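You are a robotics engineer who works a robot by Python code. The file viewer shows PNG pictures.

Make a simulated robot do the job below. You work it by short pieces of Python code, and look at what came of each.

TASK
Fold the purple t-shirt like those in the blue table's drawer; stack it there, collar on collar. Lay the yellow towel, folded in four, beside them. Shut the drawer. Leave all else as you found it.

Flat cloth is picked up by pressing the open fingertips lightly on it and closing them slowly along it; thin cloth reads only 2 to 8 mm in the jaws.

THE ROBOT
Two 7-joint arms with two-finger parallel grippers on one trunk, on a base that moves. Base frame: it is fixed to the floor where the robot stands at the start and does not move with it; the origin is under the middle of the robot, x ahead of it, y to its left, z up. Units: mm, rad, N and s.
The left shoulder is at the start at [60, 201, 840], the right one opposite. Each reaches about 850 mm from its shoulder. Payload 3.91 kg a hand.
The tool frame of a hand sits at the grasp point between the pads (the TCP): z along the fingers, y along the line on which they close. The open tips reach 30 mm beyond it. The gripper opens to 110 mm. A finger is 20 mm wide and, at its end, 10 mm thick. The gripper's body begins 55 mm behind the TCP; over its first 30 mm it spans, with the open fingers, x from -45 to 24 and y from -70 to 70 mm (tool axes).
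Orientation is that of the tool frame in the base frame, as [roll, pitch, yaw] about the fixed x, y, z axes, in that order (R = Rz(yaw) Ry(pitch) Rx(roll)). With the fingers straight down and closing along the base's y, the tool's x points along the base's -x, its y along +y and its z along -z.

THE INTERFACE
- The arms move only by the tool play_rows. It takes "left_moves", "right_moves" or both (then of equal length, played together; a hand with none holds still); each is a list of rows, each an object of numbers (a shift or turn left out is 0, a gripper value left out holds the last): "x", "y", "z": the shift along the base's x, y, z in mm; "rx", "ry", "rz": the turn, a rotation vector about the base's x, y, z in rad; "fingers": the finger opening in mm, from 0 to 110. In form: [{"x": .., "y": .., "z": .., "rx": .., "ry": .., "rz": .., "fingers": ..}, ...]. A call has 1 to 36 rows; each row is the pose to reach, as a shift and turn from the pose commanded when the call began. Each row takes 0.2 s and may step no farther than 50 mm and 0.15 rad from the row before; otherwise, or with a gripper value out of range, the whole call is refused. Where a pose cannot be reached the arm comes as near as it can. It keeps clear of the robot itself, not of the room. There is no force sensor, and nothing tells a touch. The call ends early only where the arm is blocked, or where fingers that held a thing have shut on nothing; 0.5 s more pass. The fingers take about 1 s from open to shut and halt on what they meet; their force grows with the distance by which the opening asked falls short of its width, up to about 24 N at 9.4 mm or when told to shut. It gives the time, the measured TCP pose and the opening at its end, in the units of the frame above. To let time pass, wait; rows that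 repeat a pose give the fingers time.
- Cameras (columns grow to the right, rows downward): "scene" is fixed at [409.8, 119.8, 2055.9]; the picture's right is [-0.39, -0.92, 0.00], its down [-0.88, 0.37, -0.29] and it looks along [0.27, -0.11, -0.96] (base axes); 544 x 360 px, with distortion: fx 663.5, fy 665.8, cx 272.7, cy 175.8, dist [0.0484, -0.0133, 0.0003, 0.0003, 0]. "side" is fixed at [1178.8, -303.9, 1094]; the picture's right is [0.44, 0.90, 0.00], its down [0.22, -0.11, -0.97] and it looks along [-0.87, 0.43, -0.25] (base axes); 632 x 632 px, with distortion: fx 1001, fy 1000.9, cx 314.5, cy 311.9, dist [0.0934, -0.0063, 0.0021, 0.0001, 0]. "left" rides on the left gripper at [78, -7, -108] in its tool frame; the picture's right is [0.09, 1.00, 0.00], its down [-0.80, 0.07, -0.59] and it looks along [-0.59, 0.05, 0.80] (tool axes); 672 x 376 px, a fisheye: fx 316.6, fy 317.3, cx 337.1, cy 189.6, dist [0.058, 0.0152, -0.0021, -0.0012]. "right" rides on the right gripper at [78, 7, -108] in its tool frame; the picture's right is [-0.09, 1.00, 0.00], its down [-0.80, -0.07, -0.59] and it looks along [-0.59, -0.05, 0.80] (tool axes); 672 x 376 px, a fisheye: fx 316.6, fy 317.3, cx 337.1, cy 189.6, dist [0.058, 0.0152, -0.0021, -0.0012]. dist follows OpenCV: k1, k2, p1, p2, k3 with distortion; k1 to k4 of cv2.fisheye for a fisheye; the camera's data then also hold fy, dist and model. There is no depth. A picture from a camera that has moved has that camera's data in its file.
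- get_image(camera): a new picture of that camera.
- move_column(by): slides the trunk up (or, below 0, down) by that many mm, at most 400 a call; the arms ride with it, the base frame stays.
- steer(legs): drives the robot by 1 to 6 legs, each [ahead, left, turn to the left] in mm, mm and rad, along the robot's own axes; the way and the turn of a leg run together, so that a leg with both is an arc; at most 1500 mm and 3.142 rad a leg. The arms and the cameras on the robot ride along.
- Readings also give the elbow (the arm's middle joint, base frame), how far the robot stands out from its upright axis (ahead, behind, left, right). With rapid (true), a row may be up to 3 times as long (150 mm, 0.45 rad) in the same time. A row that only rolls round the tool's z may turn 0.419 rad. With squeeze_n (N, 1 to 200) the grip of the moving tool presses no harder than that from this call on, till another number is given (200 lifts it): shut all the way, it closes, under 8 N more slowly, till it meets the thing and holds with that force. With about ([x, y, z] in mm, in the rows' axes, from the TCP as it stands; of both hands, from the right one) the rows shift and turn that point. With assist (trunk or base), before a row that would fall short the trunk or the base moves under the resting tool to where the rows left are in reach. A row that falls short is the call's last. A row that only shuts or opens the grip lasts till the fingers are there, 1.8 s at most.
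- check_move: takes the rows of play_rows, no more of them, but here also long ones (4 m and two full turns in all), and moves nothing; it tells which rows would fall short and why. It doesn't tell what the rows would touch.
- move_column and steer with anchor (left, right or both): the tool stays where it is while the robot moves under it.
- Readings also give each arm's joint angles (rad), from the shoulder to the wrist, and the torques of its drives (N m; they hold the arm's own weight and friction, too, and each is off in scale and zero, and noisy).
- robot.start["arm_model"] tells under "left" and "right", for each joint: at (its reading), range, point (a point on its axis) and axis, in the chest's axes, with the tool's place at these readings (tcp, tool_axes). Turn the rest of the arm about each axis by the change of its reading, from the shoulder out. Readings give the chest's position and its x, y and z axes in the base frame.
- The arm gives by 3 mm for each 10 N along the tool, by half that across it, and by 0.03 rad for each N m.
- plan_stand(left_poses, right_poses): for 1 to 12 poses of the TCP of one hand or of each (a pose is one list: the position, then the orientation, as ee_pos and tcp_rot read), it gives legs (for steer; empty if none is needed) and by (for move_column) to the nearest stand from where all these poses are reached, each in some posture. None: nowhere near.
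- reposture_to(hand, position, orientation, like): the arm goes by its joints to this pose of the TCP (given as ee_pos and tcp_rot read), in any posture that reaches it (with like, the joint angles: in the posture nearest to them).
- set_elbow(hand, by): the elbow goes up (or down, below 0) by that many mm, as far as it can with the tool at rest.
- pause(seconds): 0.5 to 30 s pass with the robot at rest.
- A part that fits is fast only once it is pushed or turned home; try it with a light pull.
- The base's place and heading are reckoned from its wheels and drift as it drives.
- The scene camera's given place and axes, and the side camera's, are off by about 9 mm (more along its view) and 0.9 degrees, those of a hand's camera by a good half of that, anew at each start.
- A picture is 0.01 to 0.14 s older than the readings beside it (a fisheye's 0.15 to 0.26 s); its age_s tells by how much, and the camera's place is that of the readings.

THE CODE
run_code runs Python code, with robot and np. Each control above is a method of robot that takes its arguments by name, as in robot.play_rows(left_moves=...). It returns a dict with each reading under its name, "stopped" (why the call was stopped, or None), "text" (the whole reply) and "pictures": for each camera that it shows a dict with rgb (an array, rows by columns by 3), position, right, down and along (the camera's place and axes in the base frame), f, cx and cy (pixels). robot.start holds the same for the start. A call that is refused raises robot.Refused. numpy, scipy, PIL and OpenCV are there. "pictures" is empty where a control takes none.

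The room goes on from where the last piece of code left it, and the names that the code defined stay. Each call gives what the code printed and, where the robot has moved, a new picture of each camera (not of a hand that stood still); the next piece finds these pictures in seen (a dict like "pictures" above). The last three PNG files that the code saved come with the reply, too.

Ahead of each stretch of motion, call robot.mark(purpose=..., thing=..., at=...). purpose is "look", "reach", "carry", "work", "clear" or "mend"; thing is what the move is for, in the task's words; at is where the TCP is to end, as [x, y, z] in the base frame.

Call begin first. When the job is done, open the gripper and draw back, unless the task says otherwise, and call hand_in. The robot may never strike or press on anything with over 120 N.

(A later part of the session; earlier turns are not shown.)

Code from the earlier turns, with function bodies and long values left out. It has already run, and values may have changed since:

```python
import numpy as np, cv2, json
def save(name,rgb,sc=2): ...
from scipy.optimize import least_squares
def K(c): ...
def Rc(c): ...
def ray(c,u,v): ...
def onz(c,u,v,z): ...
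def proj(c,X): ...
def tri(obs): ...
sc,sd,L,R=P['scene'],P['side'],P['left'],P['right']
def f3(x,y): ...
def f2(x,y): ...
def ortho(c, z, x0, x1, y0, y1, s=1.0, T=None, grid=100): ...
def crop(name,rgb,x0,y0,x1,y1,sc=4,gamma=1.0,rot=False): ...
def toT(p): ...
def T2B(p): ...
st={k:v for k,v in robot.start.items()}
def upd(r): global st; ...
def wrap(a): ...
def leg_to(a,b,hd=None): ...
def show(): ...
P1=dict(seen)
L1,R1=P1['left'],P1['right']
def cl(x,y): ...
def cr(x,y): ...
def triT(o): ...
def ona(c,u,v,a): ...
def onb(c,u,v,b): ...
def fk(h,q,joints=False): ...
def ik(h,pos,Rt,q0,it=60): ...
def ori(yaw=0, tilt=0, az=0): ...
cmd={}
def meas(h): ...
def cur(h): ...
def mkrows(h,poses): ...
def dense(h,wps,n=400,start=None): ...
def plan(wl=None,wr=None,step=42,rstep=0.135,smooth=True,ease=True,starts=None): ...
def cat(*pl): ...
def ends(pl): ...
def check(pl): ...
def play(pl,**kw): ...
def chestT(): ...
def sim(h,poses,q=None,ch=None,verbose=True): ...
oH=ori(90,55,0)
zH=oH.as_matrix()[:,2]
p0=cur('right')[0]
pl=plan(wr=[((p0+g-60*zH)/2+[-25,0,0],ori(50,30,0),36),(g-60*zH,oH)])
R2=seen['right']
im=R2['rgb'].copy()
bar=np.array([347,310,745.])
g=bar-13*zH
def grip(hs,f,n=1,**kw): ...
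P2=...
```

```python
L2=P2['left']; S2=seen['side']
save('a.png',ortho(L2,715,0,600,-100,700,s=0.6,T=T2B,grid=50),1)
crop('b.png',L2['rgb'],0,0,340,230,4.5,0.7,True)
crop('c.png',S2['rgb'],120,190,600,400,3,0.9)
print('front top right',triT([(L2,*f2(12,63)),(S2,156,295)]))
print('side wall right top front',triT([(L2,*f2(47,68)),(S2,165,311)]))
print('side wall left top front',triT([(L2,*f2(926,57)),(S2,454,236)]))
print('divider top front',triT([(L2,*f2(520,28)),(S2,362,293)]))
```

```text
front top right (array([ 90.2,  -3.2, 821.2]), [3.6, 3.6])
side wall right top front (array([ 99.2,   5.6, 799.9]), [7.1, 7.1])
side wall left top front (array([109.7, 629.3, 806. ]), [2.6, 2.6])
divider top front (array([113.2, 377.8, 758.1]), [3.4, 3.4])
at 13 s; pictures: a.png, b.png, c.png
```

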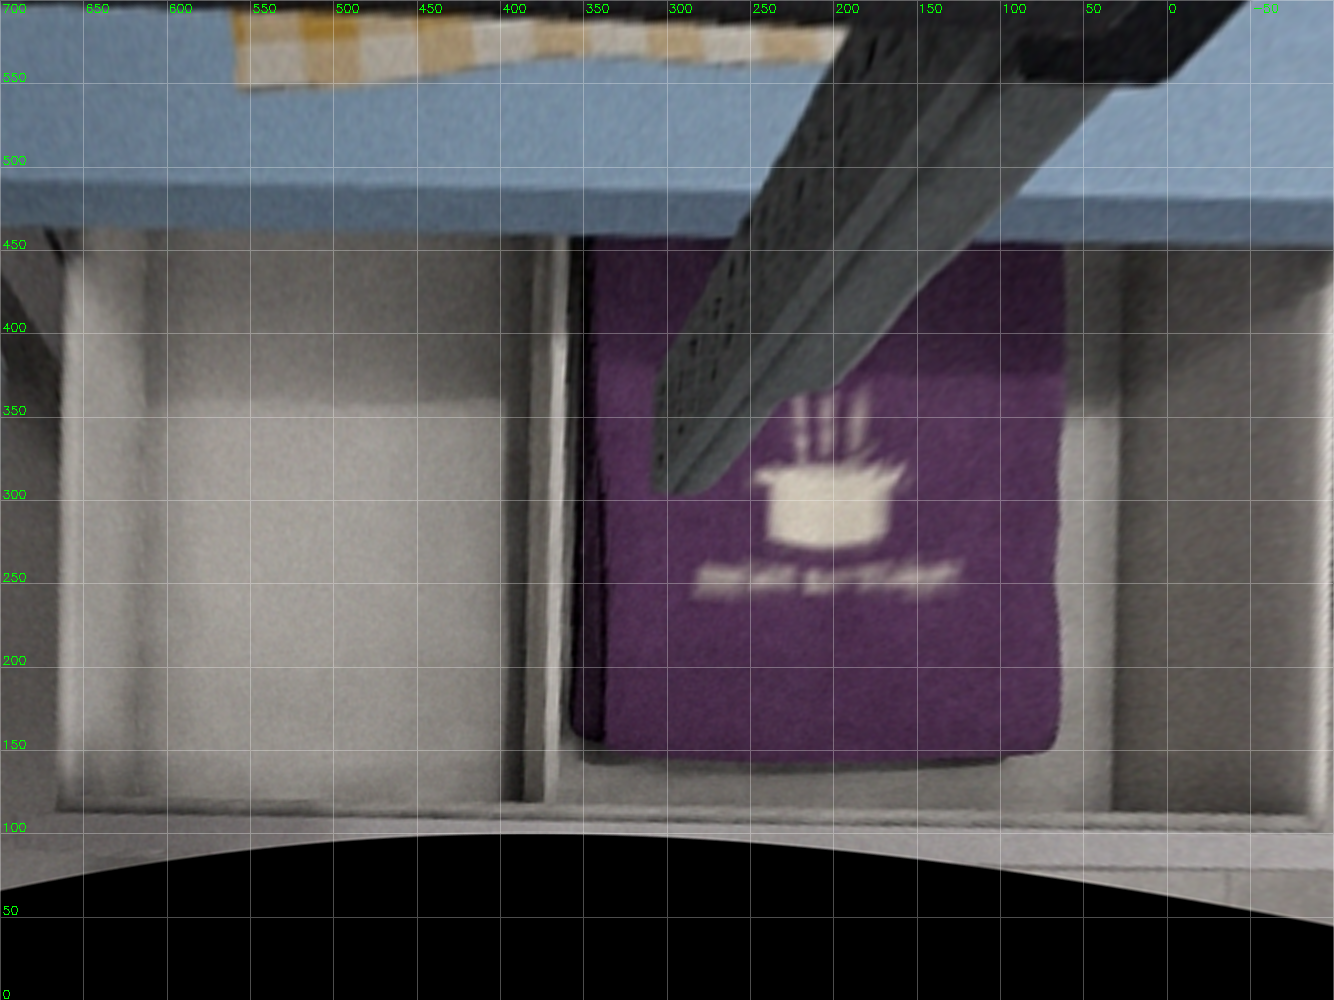

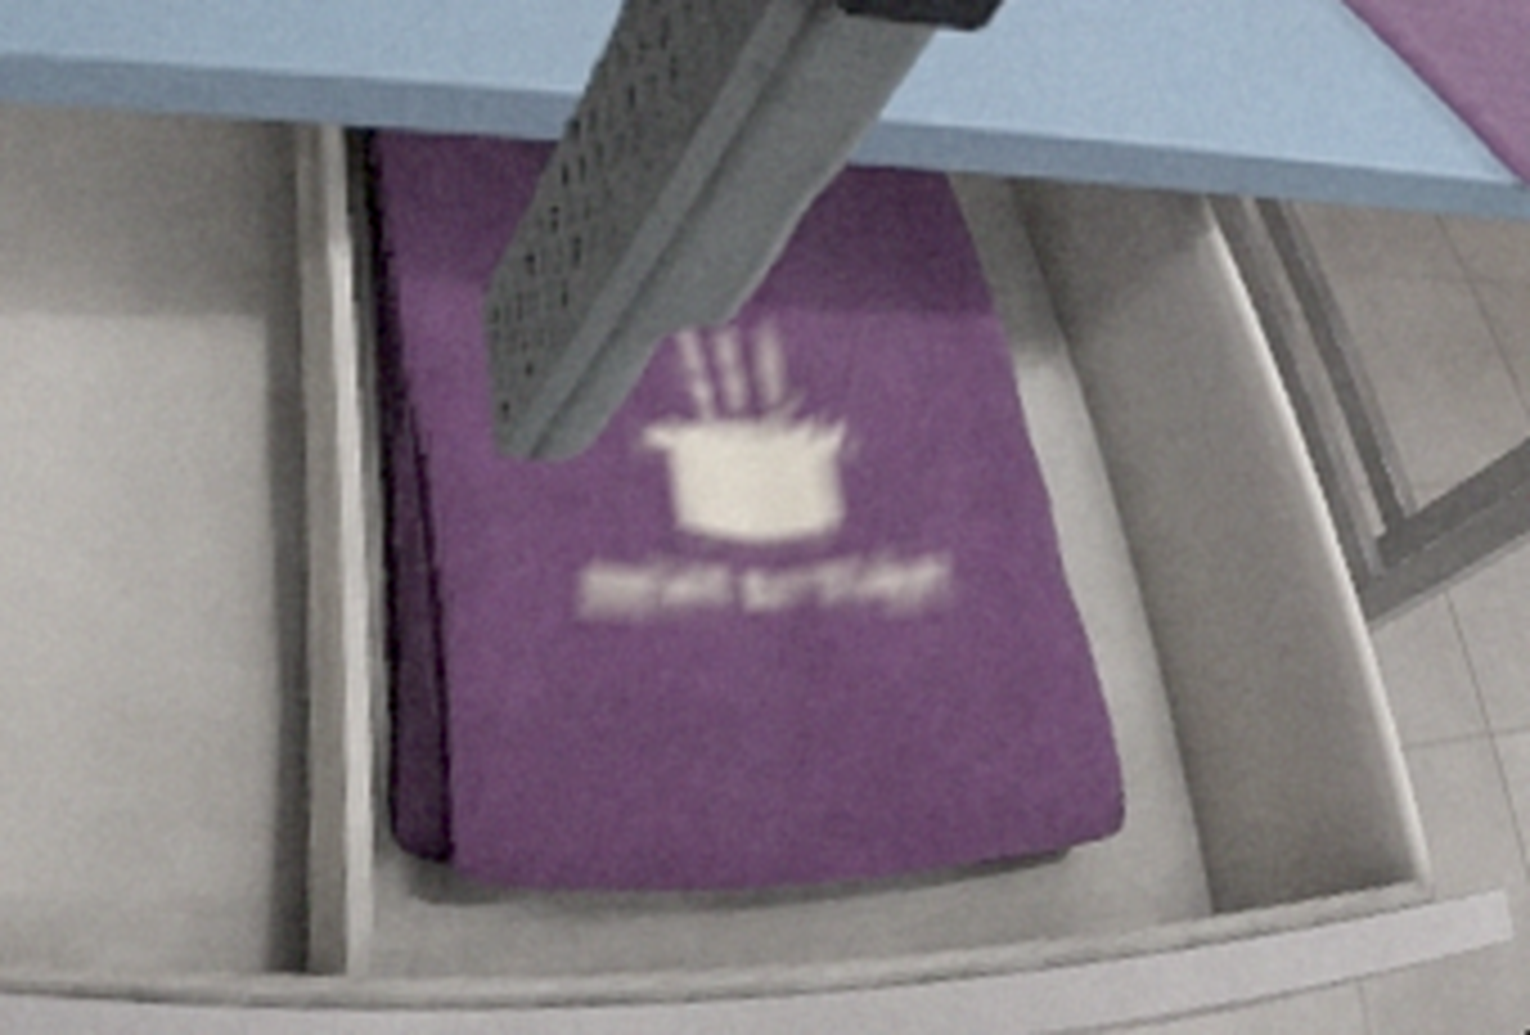

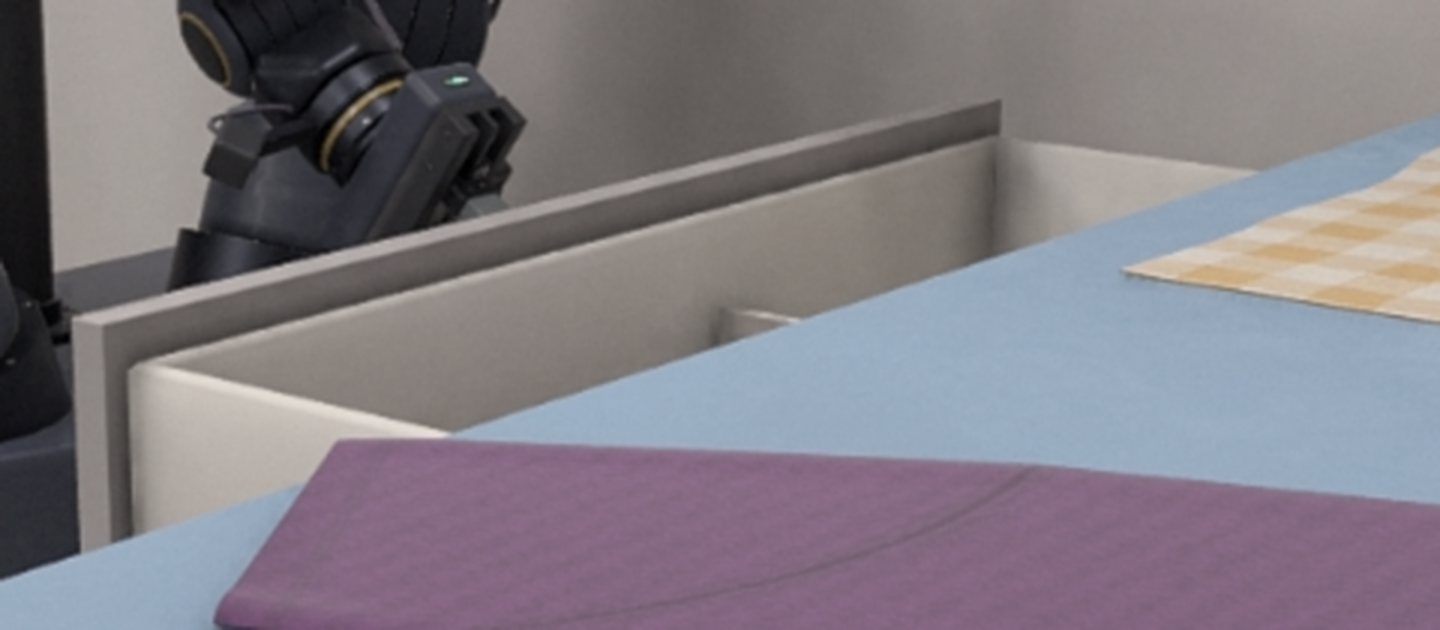

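```python
crop('a.png',S2['rgb'],0,180,320,460,4,0.7)
print('floor at',toT(onz(S2,8,417,0)).round())
S1=P1['side']
crop('b.png',S1['rgb'],0,180,320,460,4,0.6)
crop('c.png',sd['rgb'],0,180,320,460,4,0.6)
```

```text
floor at [-1640.   952.     0.]
at 13 s; pictures: a.png, b.png, c.png
```

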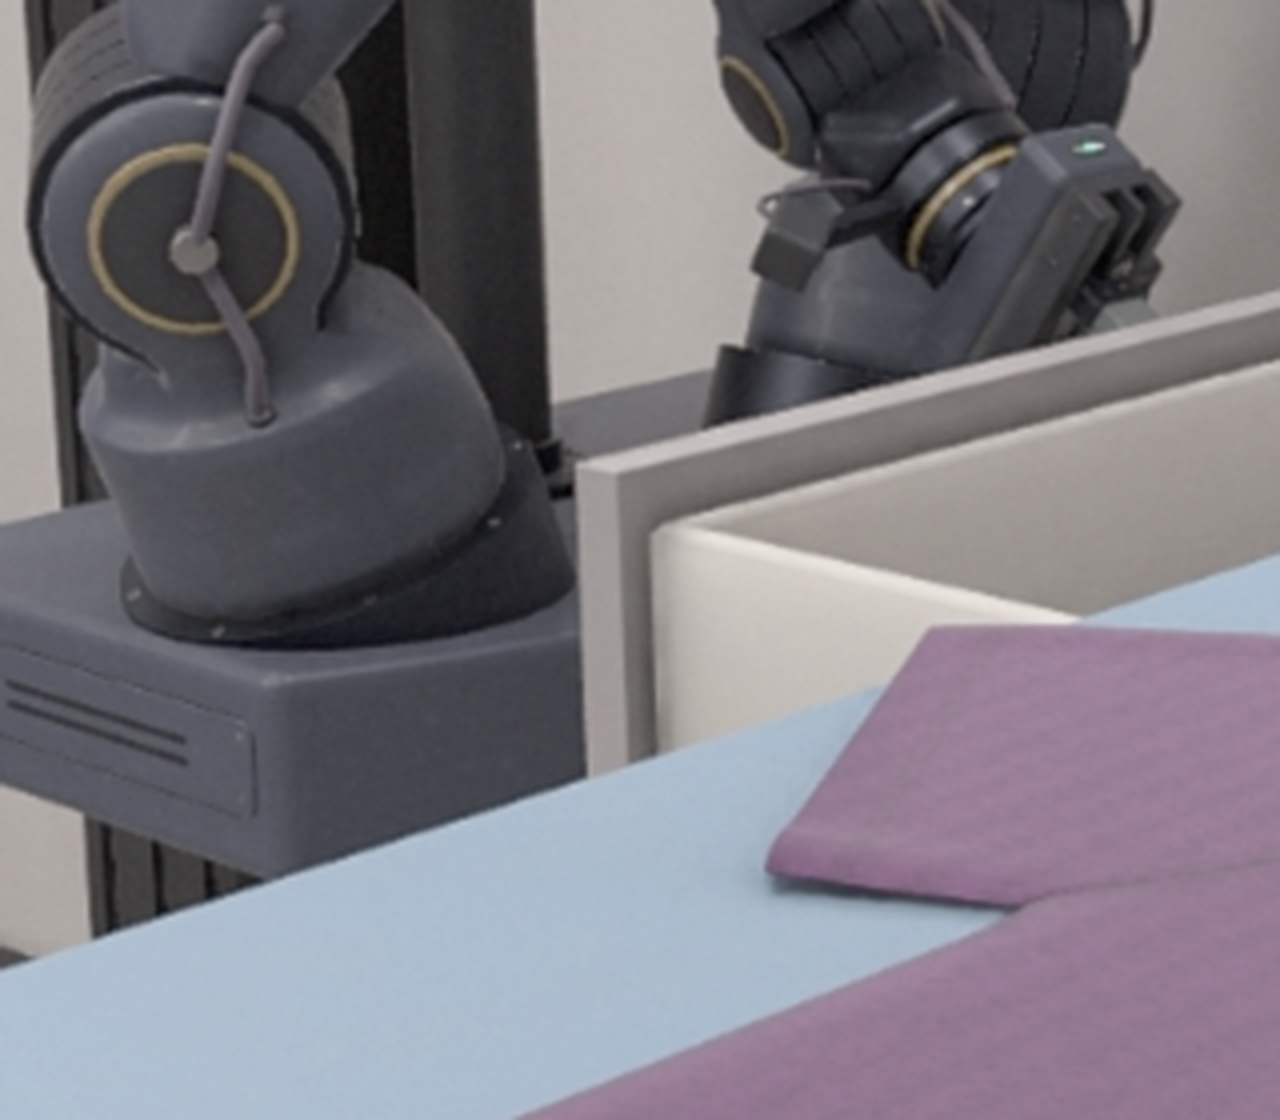

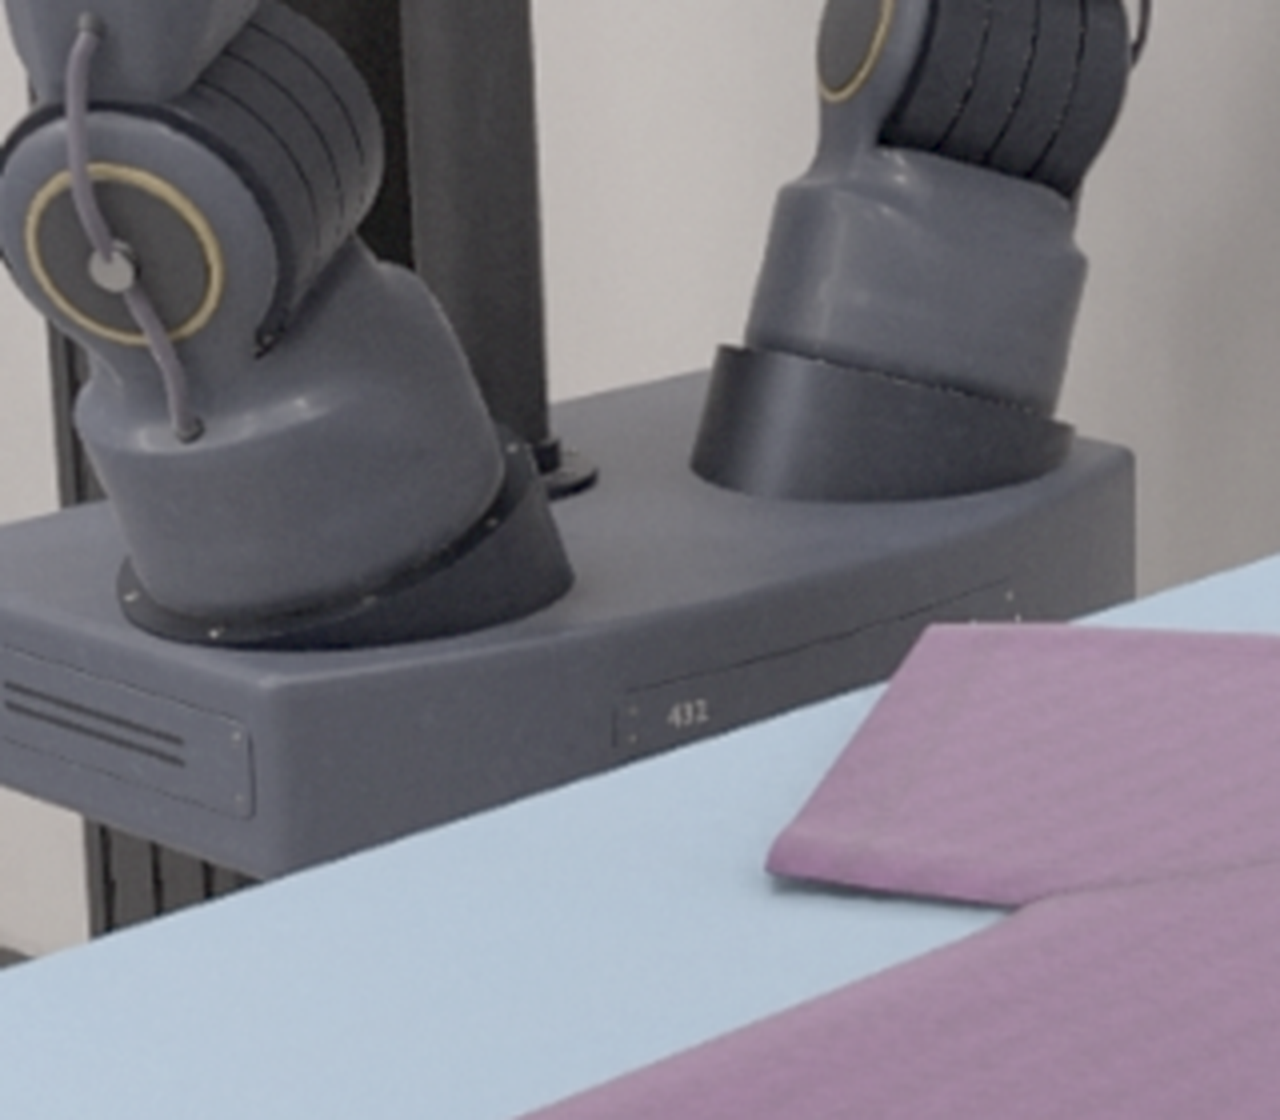

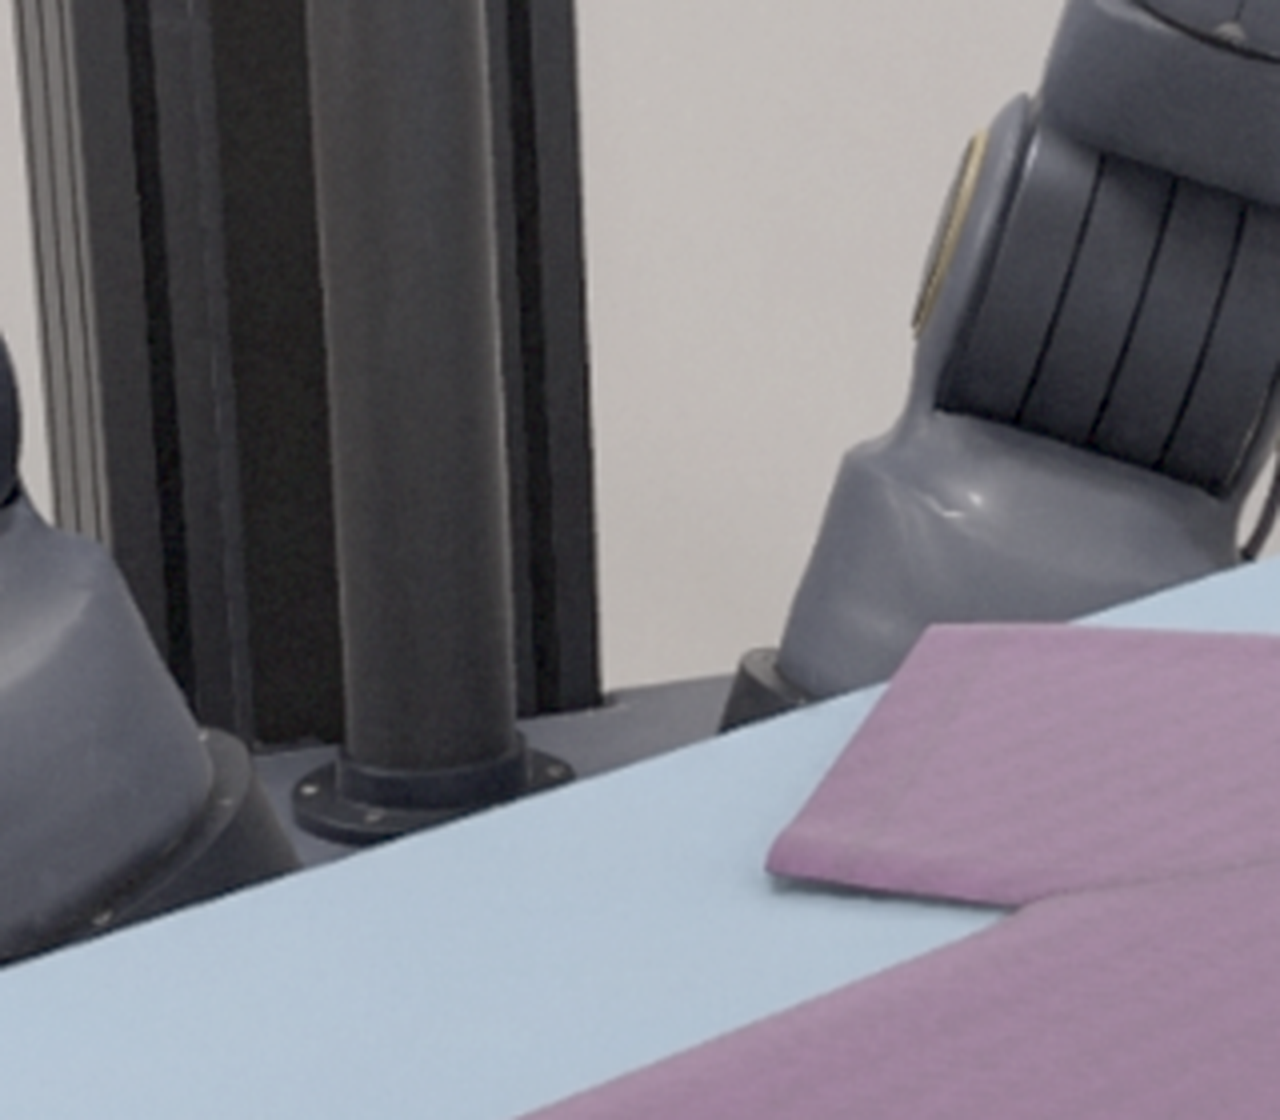

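```python
def rob2B(p,pose):
    x,y,h=pose; c,s_=np.cos(h),np.sin(h); return np.array([x+c*p[0]-s_*p[1],y+s_*p[0]+c*p[1],p[2]])
pose=st['robot x, y, heading']
def res(v):
    x,w,z,zb=v
    return np.r_[(proj(S1,rob2B([x,-w,z],pose))[0]-[68,350]),(proj(S1,rob2B([x,w,z],pose))[0]-[282.5,291.8]),(proj(S1,rob2B([x,-w,zb],pose))[0]-[71,398])]
o=least_squares(res,[150,230,680,600]); print(o.x.round(),o.fun.round(1))
def res2(v): return np.r_[proj(S1,rob2B([v[0],0,v[1]],pose))[0]-[122,298],proj(sd,rob2B([v[0],0,v[1]],[0,0,0.006]))[0]-[108,380]]
o=least_squares(res2,[0,680]); print('pole',o.x.round(),o.fun.round(1))
def res3(v): return np.r_[proj(sd,rob2B([v[0],v[1],670],[0,0,0.006]))[0]-[150,357]]
o=least_squares(res3,[-80,80]); print('column corner',o.x.round())
robot.mark(purpose='work',thing='the drawer',at=list(T2B(g-[420,0,0])))
r=upd(robot.steer(legs=[leg_to(-440,297,st['robot x, y, heading'][2])],anchor='right')); cmd.clear(); show()
```

```text
[131. 227. 693. 622.] [ 0.  -0.3  0.1  0.4 -0.1  0. ]
pole [-24. 696.] [ 0.2  2.6  0.6 -2.1]
column corner [-172.  100.]
t 16.1 base [-438.8  303.8] hd -0.02 chest z 840.2 out [510.0, 290.0, 340.0, 300.0]
left [  10.5  482.2 1077.6] z [-0. -0. -1.] y [ 0.02  1.   -0.  ] gap 109.9 elb [-261.  565. 1152.] q [-0.377, 0.361, 0.037, 0.894, -0.368, 2.005, 0.276]
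right [ 34.9 311.6 752.9] z [ 0.82  0.01 -0.57] y [-0.57 -0.   -0.82] gap 11.9 elb [-202.  138. 1123.] q [-0.654, 0.738, 0.082, 2.082, -1.998, 0.873, 0.773]
at 16 s; pictures: scene, left, side
```

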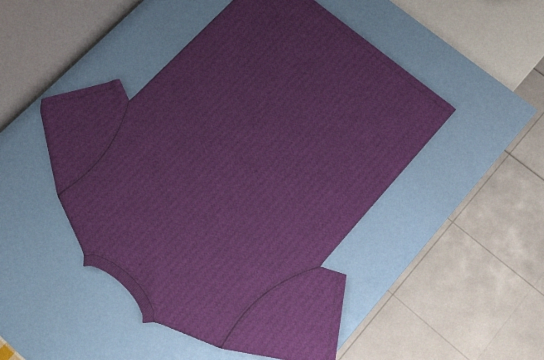

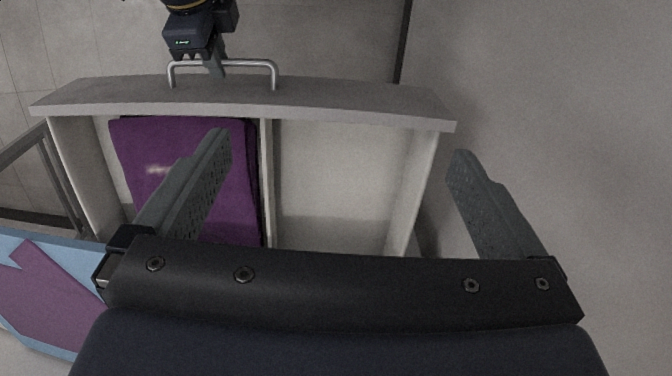

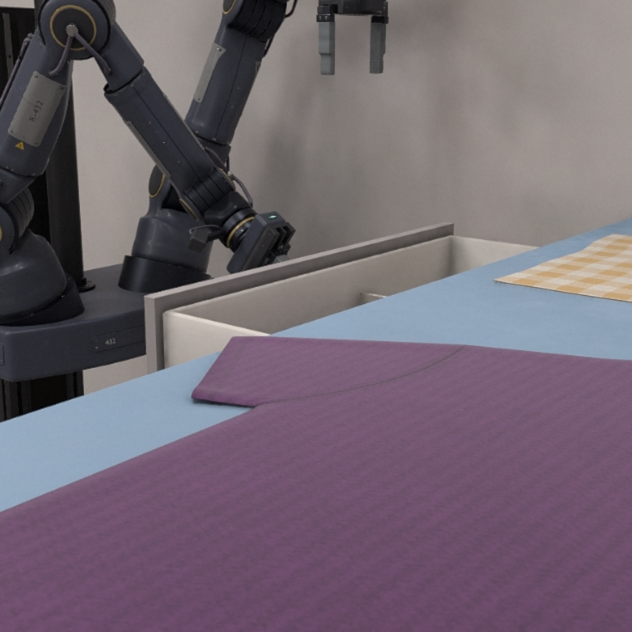

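```python
p,o=cur('right'); print(st['right_joint torques'])
r=play(plan(wr=[(p-[100,0,0],o)],step=11)); show(); print(st['right_joint torques'])
L3=robot.get_image(camera='left')['pictures']['left']; save('a.png',L3['rgb'],2)
```

```text
[-2.34, -14.18, 0.34, -4.99, -0.02, 1.17, -0.02]
t 18.3 base [-438.7  303.9] hd -0.02 chest z 840.2 out [490.0, 290.0, 340.0, 300.0]
left [  10.8  482.4 1077.6] z [-0. -0. -1.] y [ 0.02  1.   -0.  ] gap 109.9 elb [-261.  565. 1153.] q [-0.377, 0.361, 0.037, 0.894, -0.368, 2.005, 0.276]
right [-64.5 312.6 752.9] z [ 0.82  0.01 -0.57] y [-0.57 -0.   -0.82] gap 11.9 elb [-234.  150. 1139.] q [-0.81, 0.689, 0.187, 2.316, -1.88, 1.054, 0.946]
[-1.65, -11.76, 0.62, -3.3, 0.12, 1.08, -0.09]
at 18 s; pictures: scene, right, side, a.png
```

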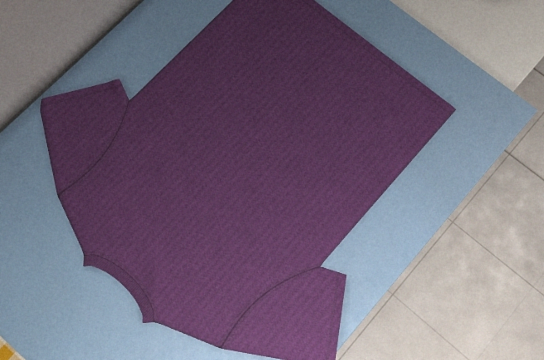

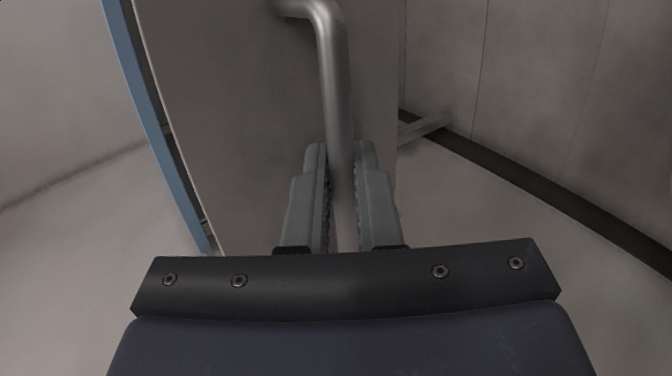

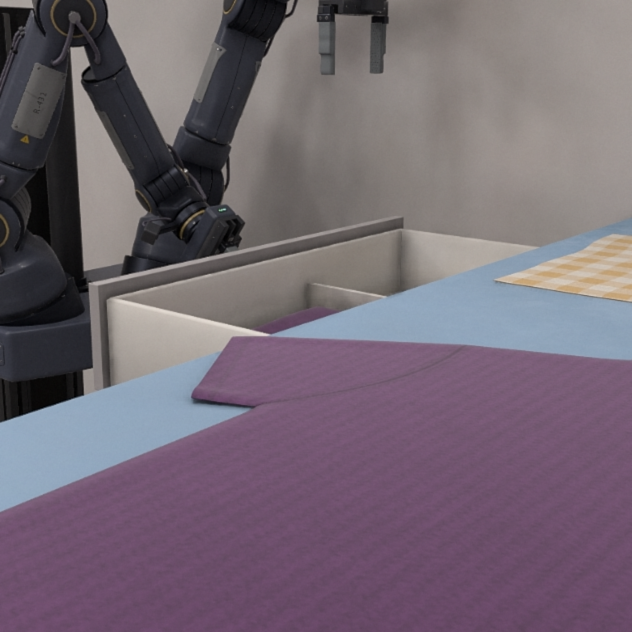

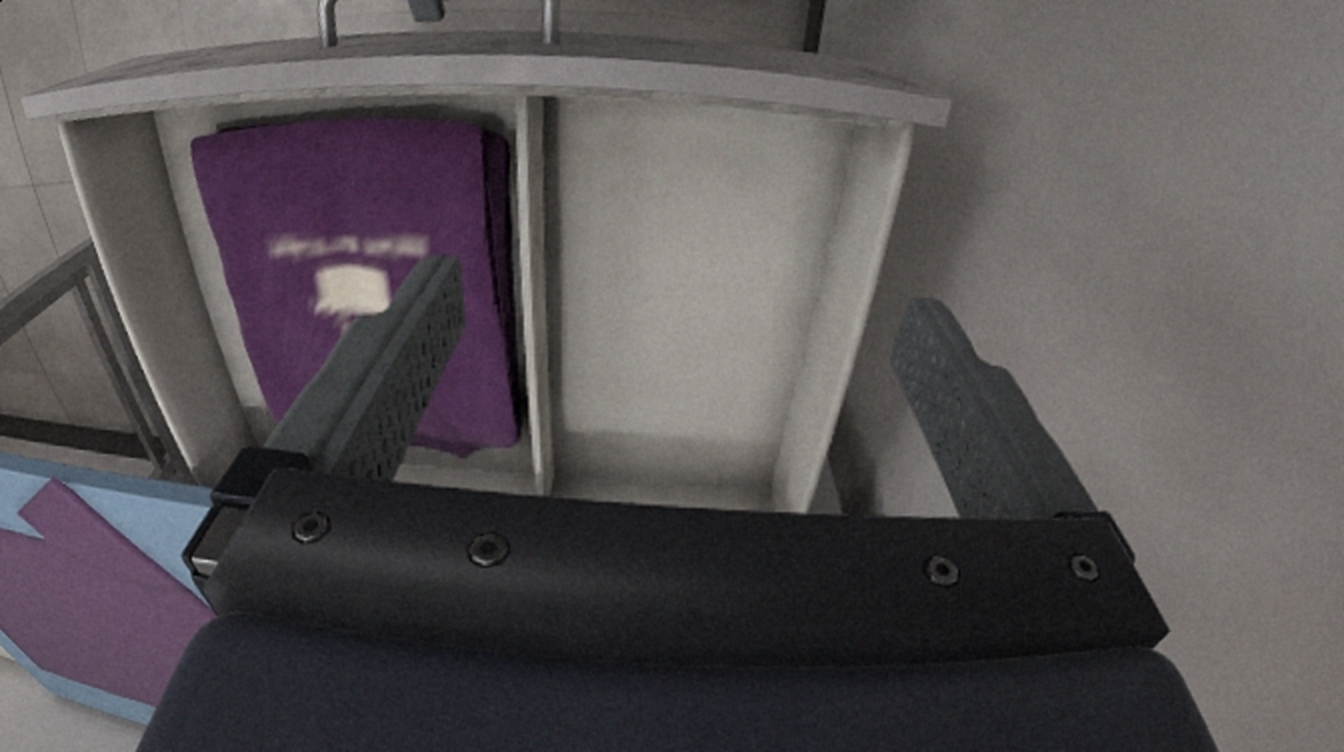

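```python
S3=robot.get_image(camera='side')['pictures']['side']; L2b=P2['left']
L25=seen['left'] if 'left' in seen else None
def shifted(c,d):
    c=dict(c); c['position']=np.array(c['position'])+T2B(d); return c
L2s=shifted(L2b,[-99.5,1,0])
for n,a,b in (('front right',(183,92),(194,143)),('front left',(476,71),(481,125)),('text r',(260,205),(270,248)),('text l',(423,195),(429,241)),('floor corner r',(141,56),(155,113))):
    print(n,triT([(L2s,*f2(*a)),(L3,*f2(*b))]))
crop('b.png',S3['rgb'],220,260,420,360,7,0.8)
save('a.png',ortho(L3,730,-100,500,-100,700,s=0.6,T=T2B,grid=50),1)
crop('c.png',L3['rgb'],20,30,320,270,5,0.7,True)
```

```text
front right (array([ 44.5, 112.4, 761.1]), [0.2, 0.2])
front left (array([ 50.6, 339.8, 721.4]), [0.7, 0.7])
text r (array([153.6, 134.5, 723.9]), [0.3, 0.3])
text l (array([149.8, 286.2, 716.2]), [0.0, 0.0])
floor corner r (array([  8.2, 122.6, 807.8]), [0.4, 0.4])
at 18 s; pictures: b.png, a.png, c.png
```

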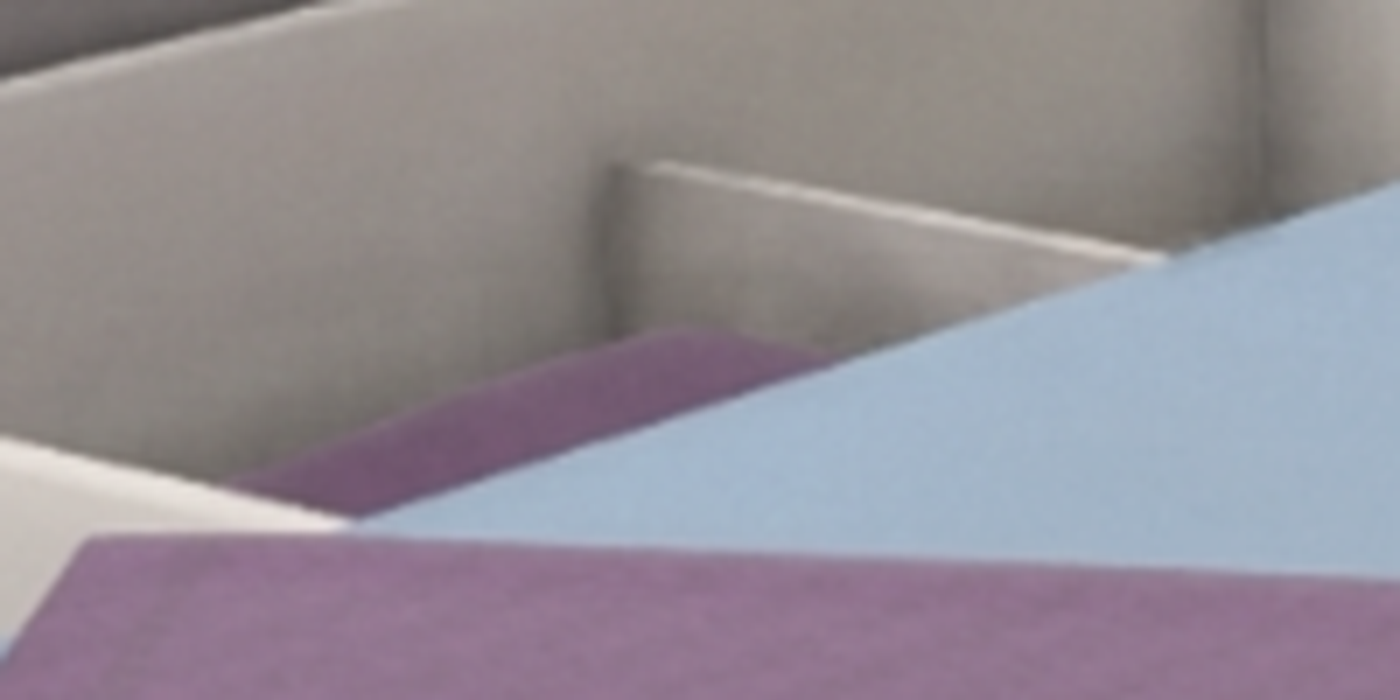

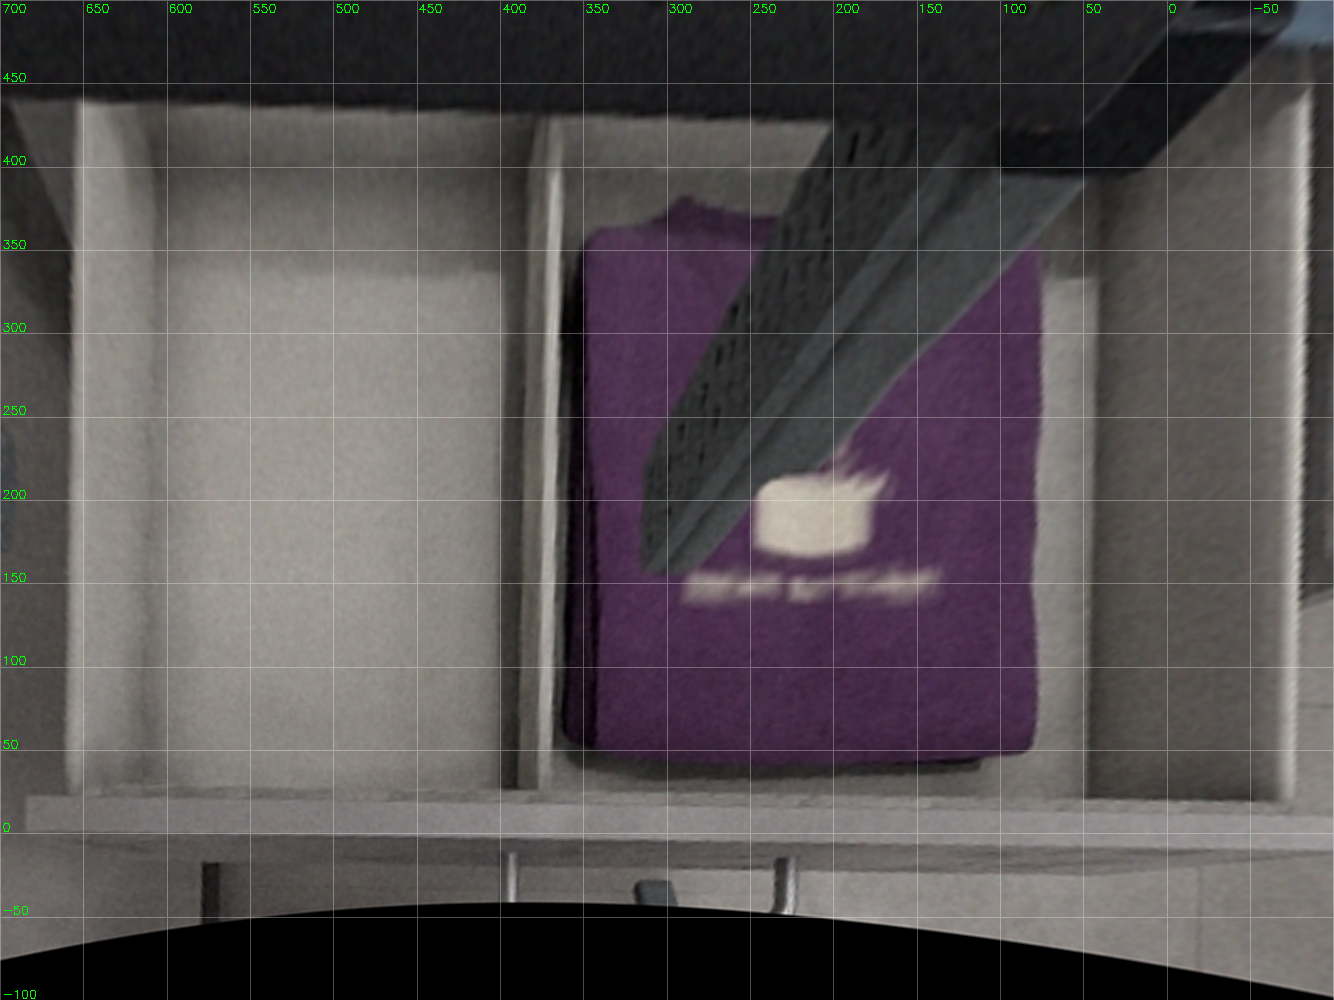

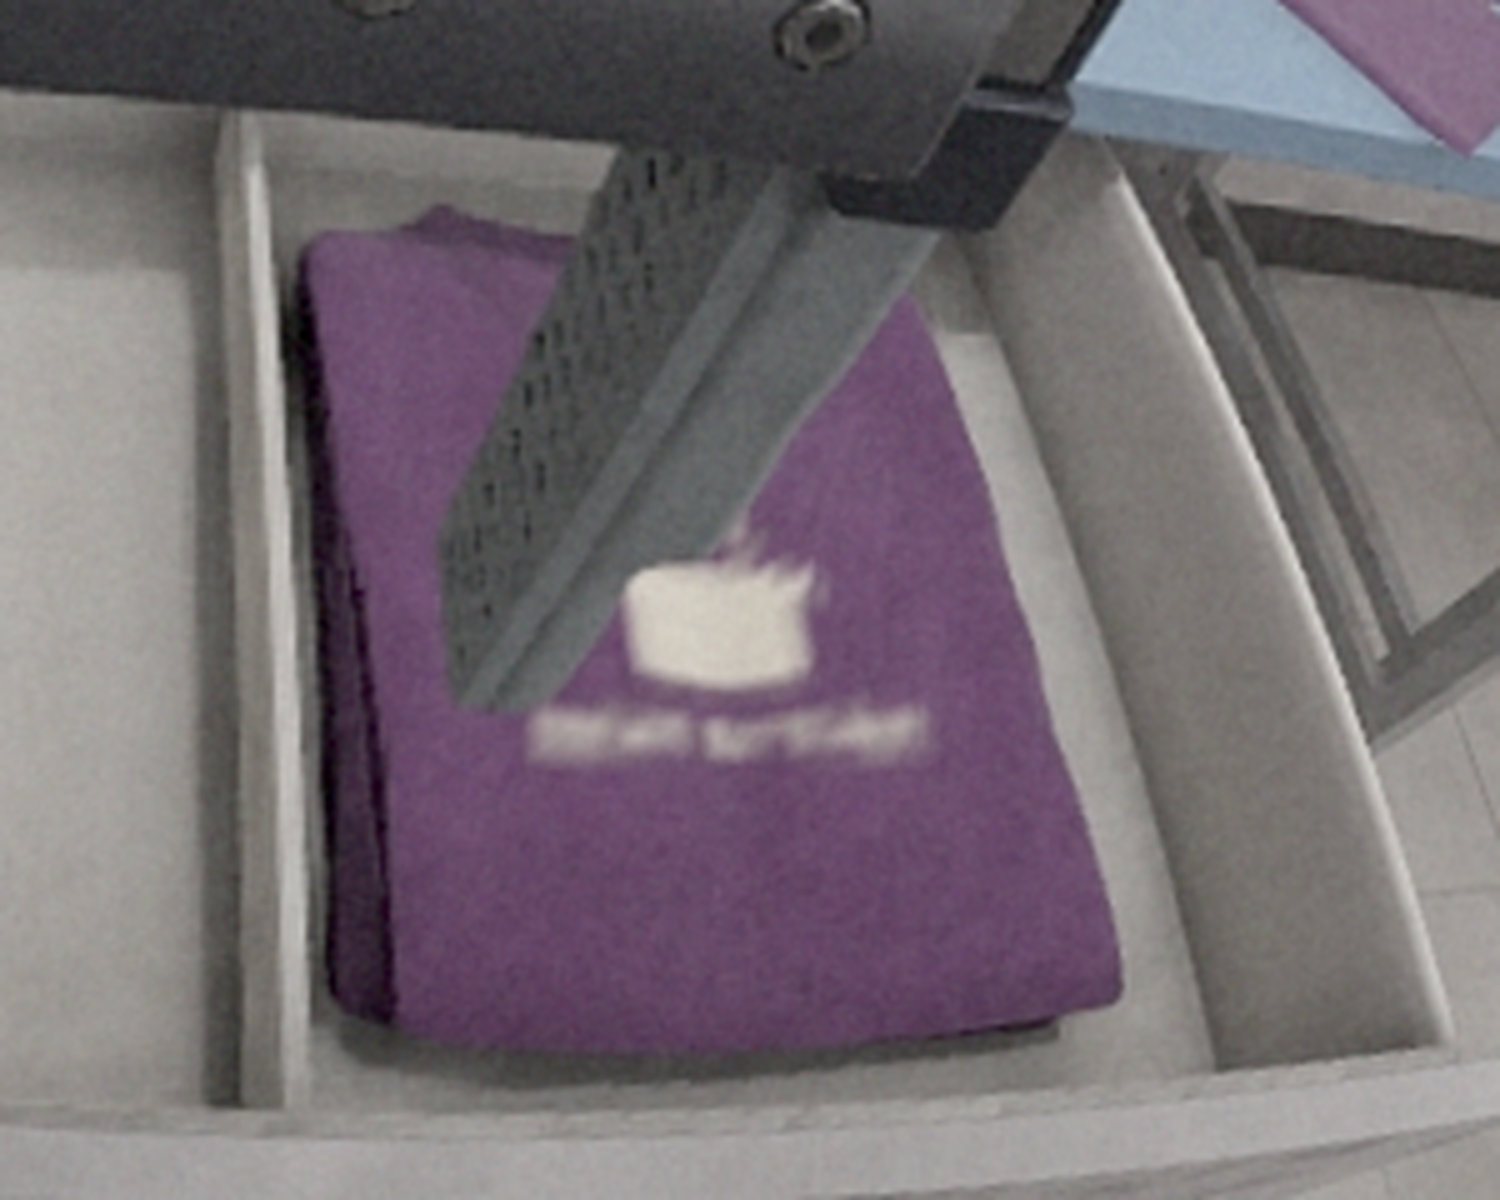

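```python
p,o=cur('right')
r=play(plan(wr=[(p-[20,0,0],o)],step=7)); print(toT(st['right_ee_pos']).round(1),cur('right')[0].round(1),st['right_finger_gap'],st['right_joint torques'])
lag=toT(st['right_ee_pos'])[0]-cur('right')[0][0]
if lag<2 and not r['stopped']:
    r=play(plan(wr=[(p-[38,0,0],o)],step=6)); print(toT(st['right_ee_pos']).round(1),cur('right')[0].round(1),st['right_finger_gap'],st['right_joint torques'])
L4=robot.get_image(camera='left')['pictures']['left']; save('a.png',ortho(L4,722,-100,500,-100,700,s=0.6,T=T2B,grid=50),1)
```

```text
[-84.6 312.8 752.9] [-85.1 311.6 752.9] 11.9 [-1.6, -11.19, 0.42, -2.86, 0.1, 1.17, 0.02]
[-102.1  312.9  753. ] [-103.1  311.6  752.9] 11.9 [-1.88, -10.84, 0.45, -2.16, 0.22, 1.2, -0.06]
at 21 s; pictures: scene, right, side, a.png
```

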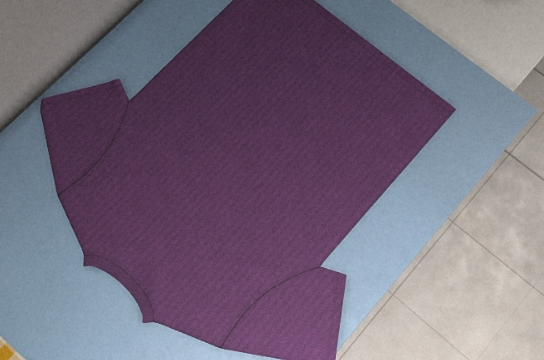

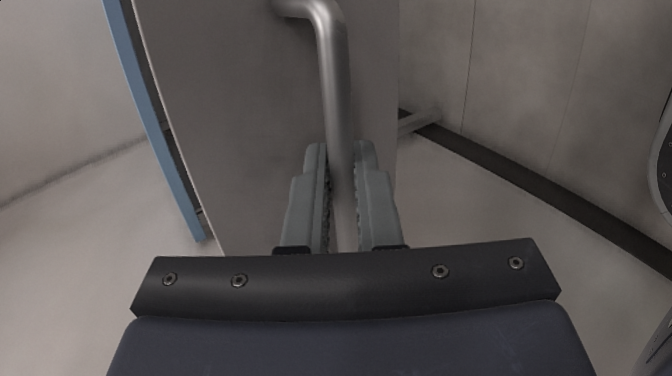

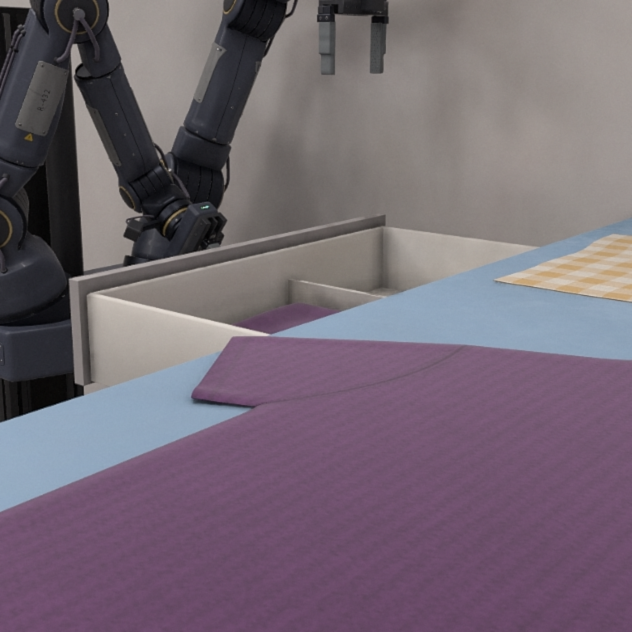

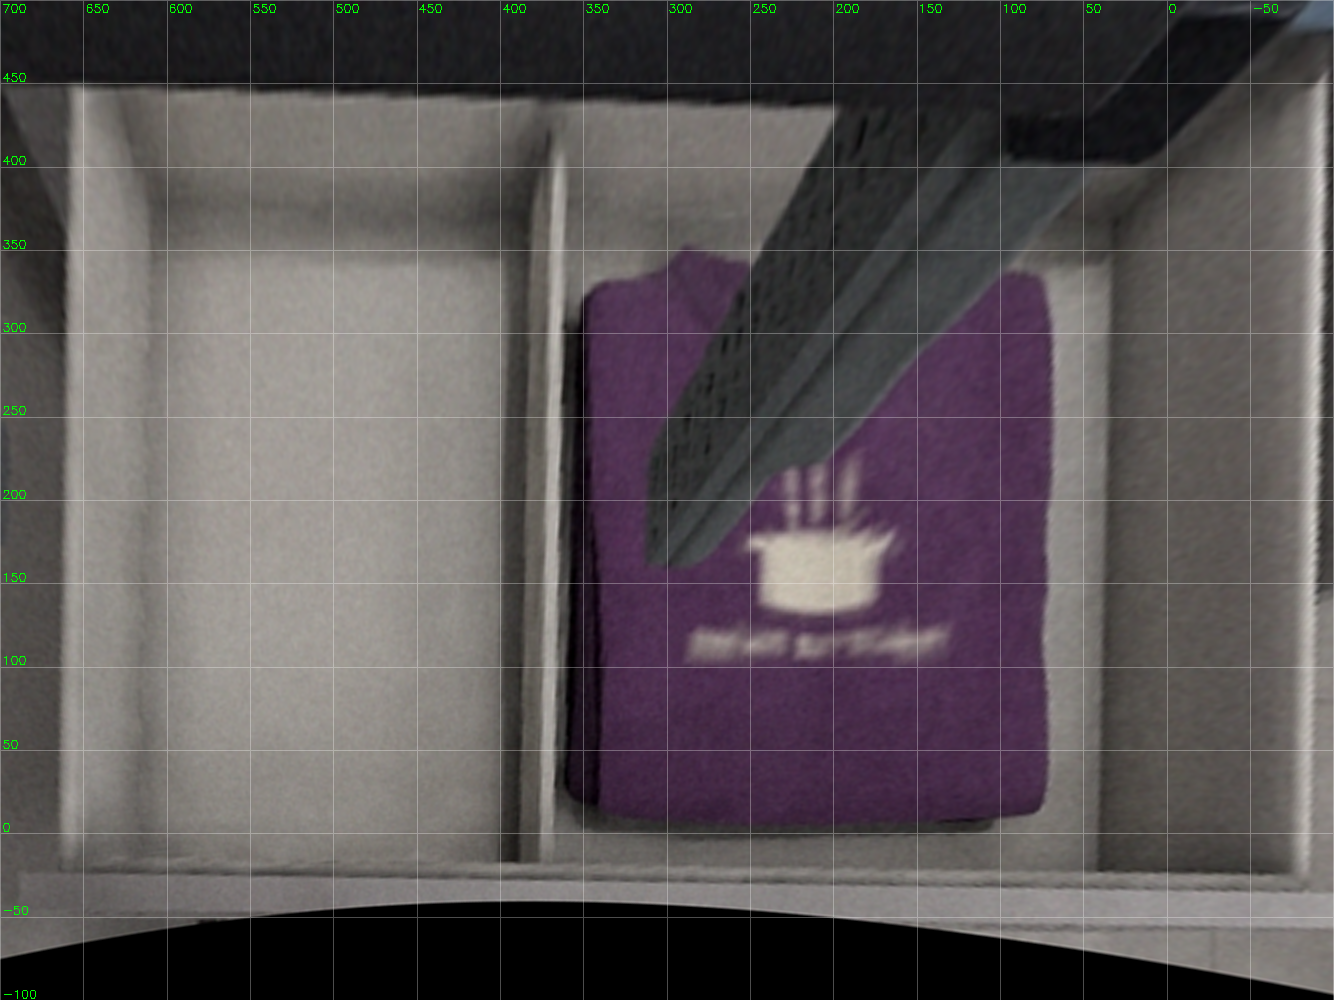

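```python
p,o=cur('right'); handle_open=p.copy()
robot.mark(purpose='clear',thing="the drawer's handle",at=list(T2B(p-28*zH+[0,0,300])))
pl=cat({'right':[(p,o,36)]},plan(wr=[(p-28*zH+[0,0,4],o)],step=16))
rc=check(pl)
if 'every row' in rc['text']:
    r=play(pl); show()
    r=upd(robot.move_column(by=300)); cmd.clear(); show(); print(st['trunk travel left (down, up)'])
```

```text
4 rows: every row is in reach
t 22.2 base [-438.7  303.9] hd -0.02 chest z 840.2 out [490.0, 290.0, 340.0, 300.0]
left [  10.8  481.9 1077.6] z [-0. -0. -1.] y [ 0.02  1.   -0.  ] gap 109.9 elb [-261.  565. 1152.] q [-0.377, 0.363, 0.037, 0.892, -0.367, 2.005, 0.276]
right [-126.7  311.2  773.2] z [ 0.82  0.01 -0.57] y [-0.57 -0.   -0.82] gap 35.7 elb [-270.  145. 1155.] q [-0.941, 0.602, 0.298, 2.407, -1.662, 1.138, 0.955]
t 26.4 base [-438.7  303.9] hd -0.02 chest z 1140.2 out [490.0, 290.0, 340.0, 300.0]
left [  11.   481.9 1377.1] z [-0. -0. -1.] y [ 0.02  1.   -0.  ] gap 109.9 elb [-261.  565. 1453.] q [-0.377, 0.361, 0.035, 0.895, -0.367, 2.002, 0.276]
right [-125.1  311.2 1072.2] z [ 0.82  0.01 -0.57] y [-0.57  0.   -0.82] gap 35.7 elb [-269.  146. 1455.] q [-0.944, 0.606, 0.29, 2.405, -1.667, 1.133, 0.958]
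[-584.0, 6.0]
at 26 s; pictures: scene, right, left, side
```

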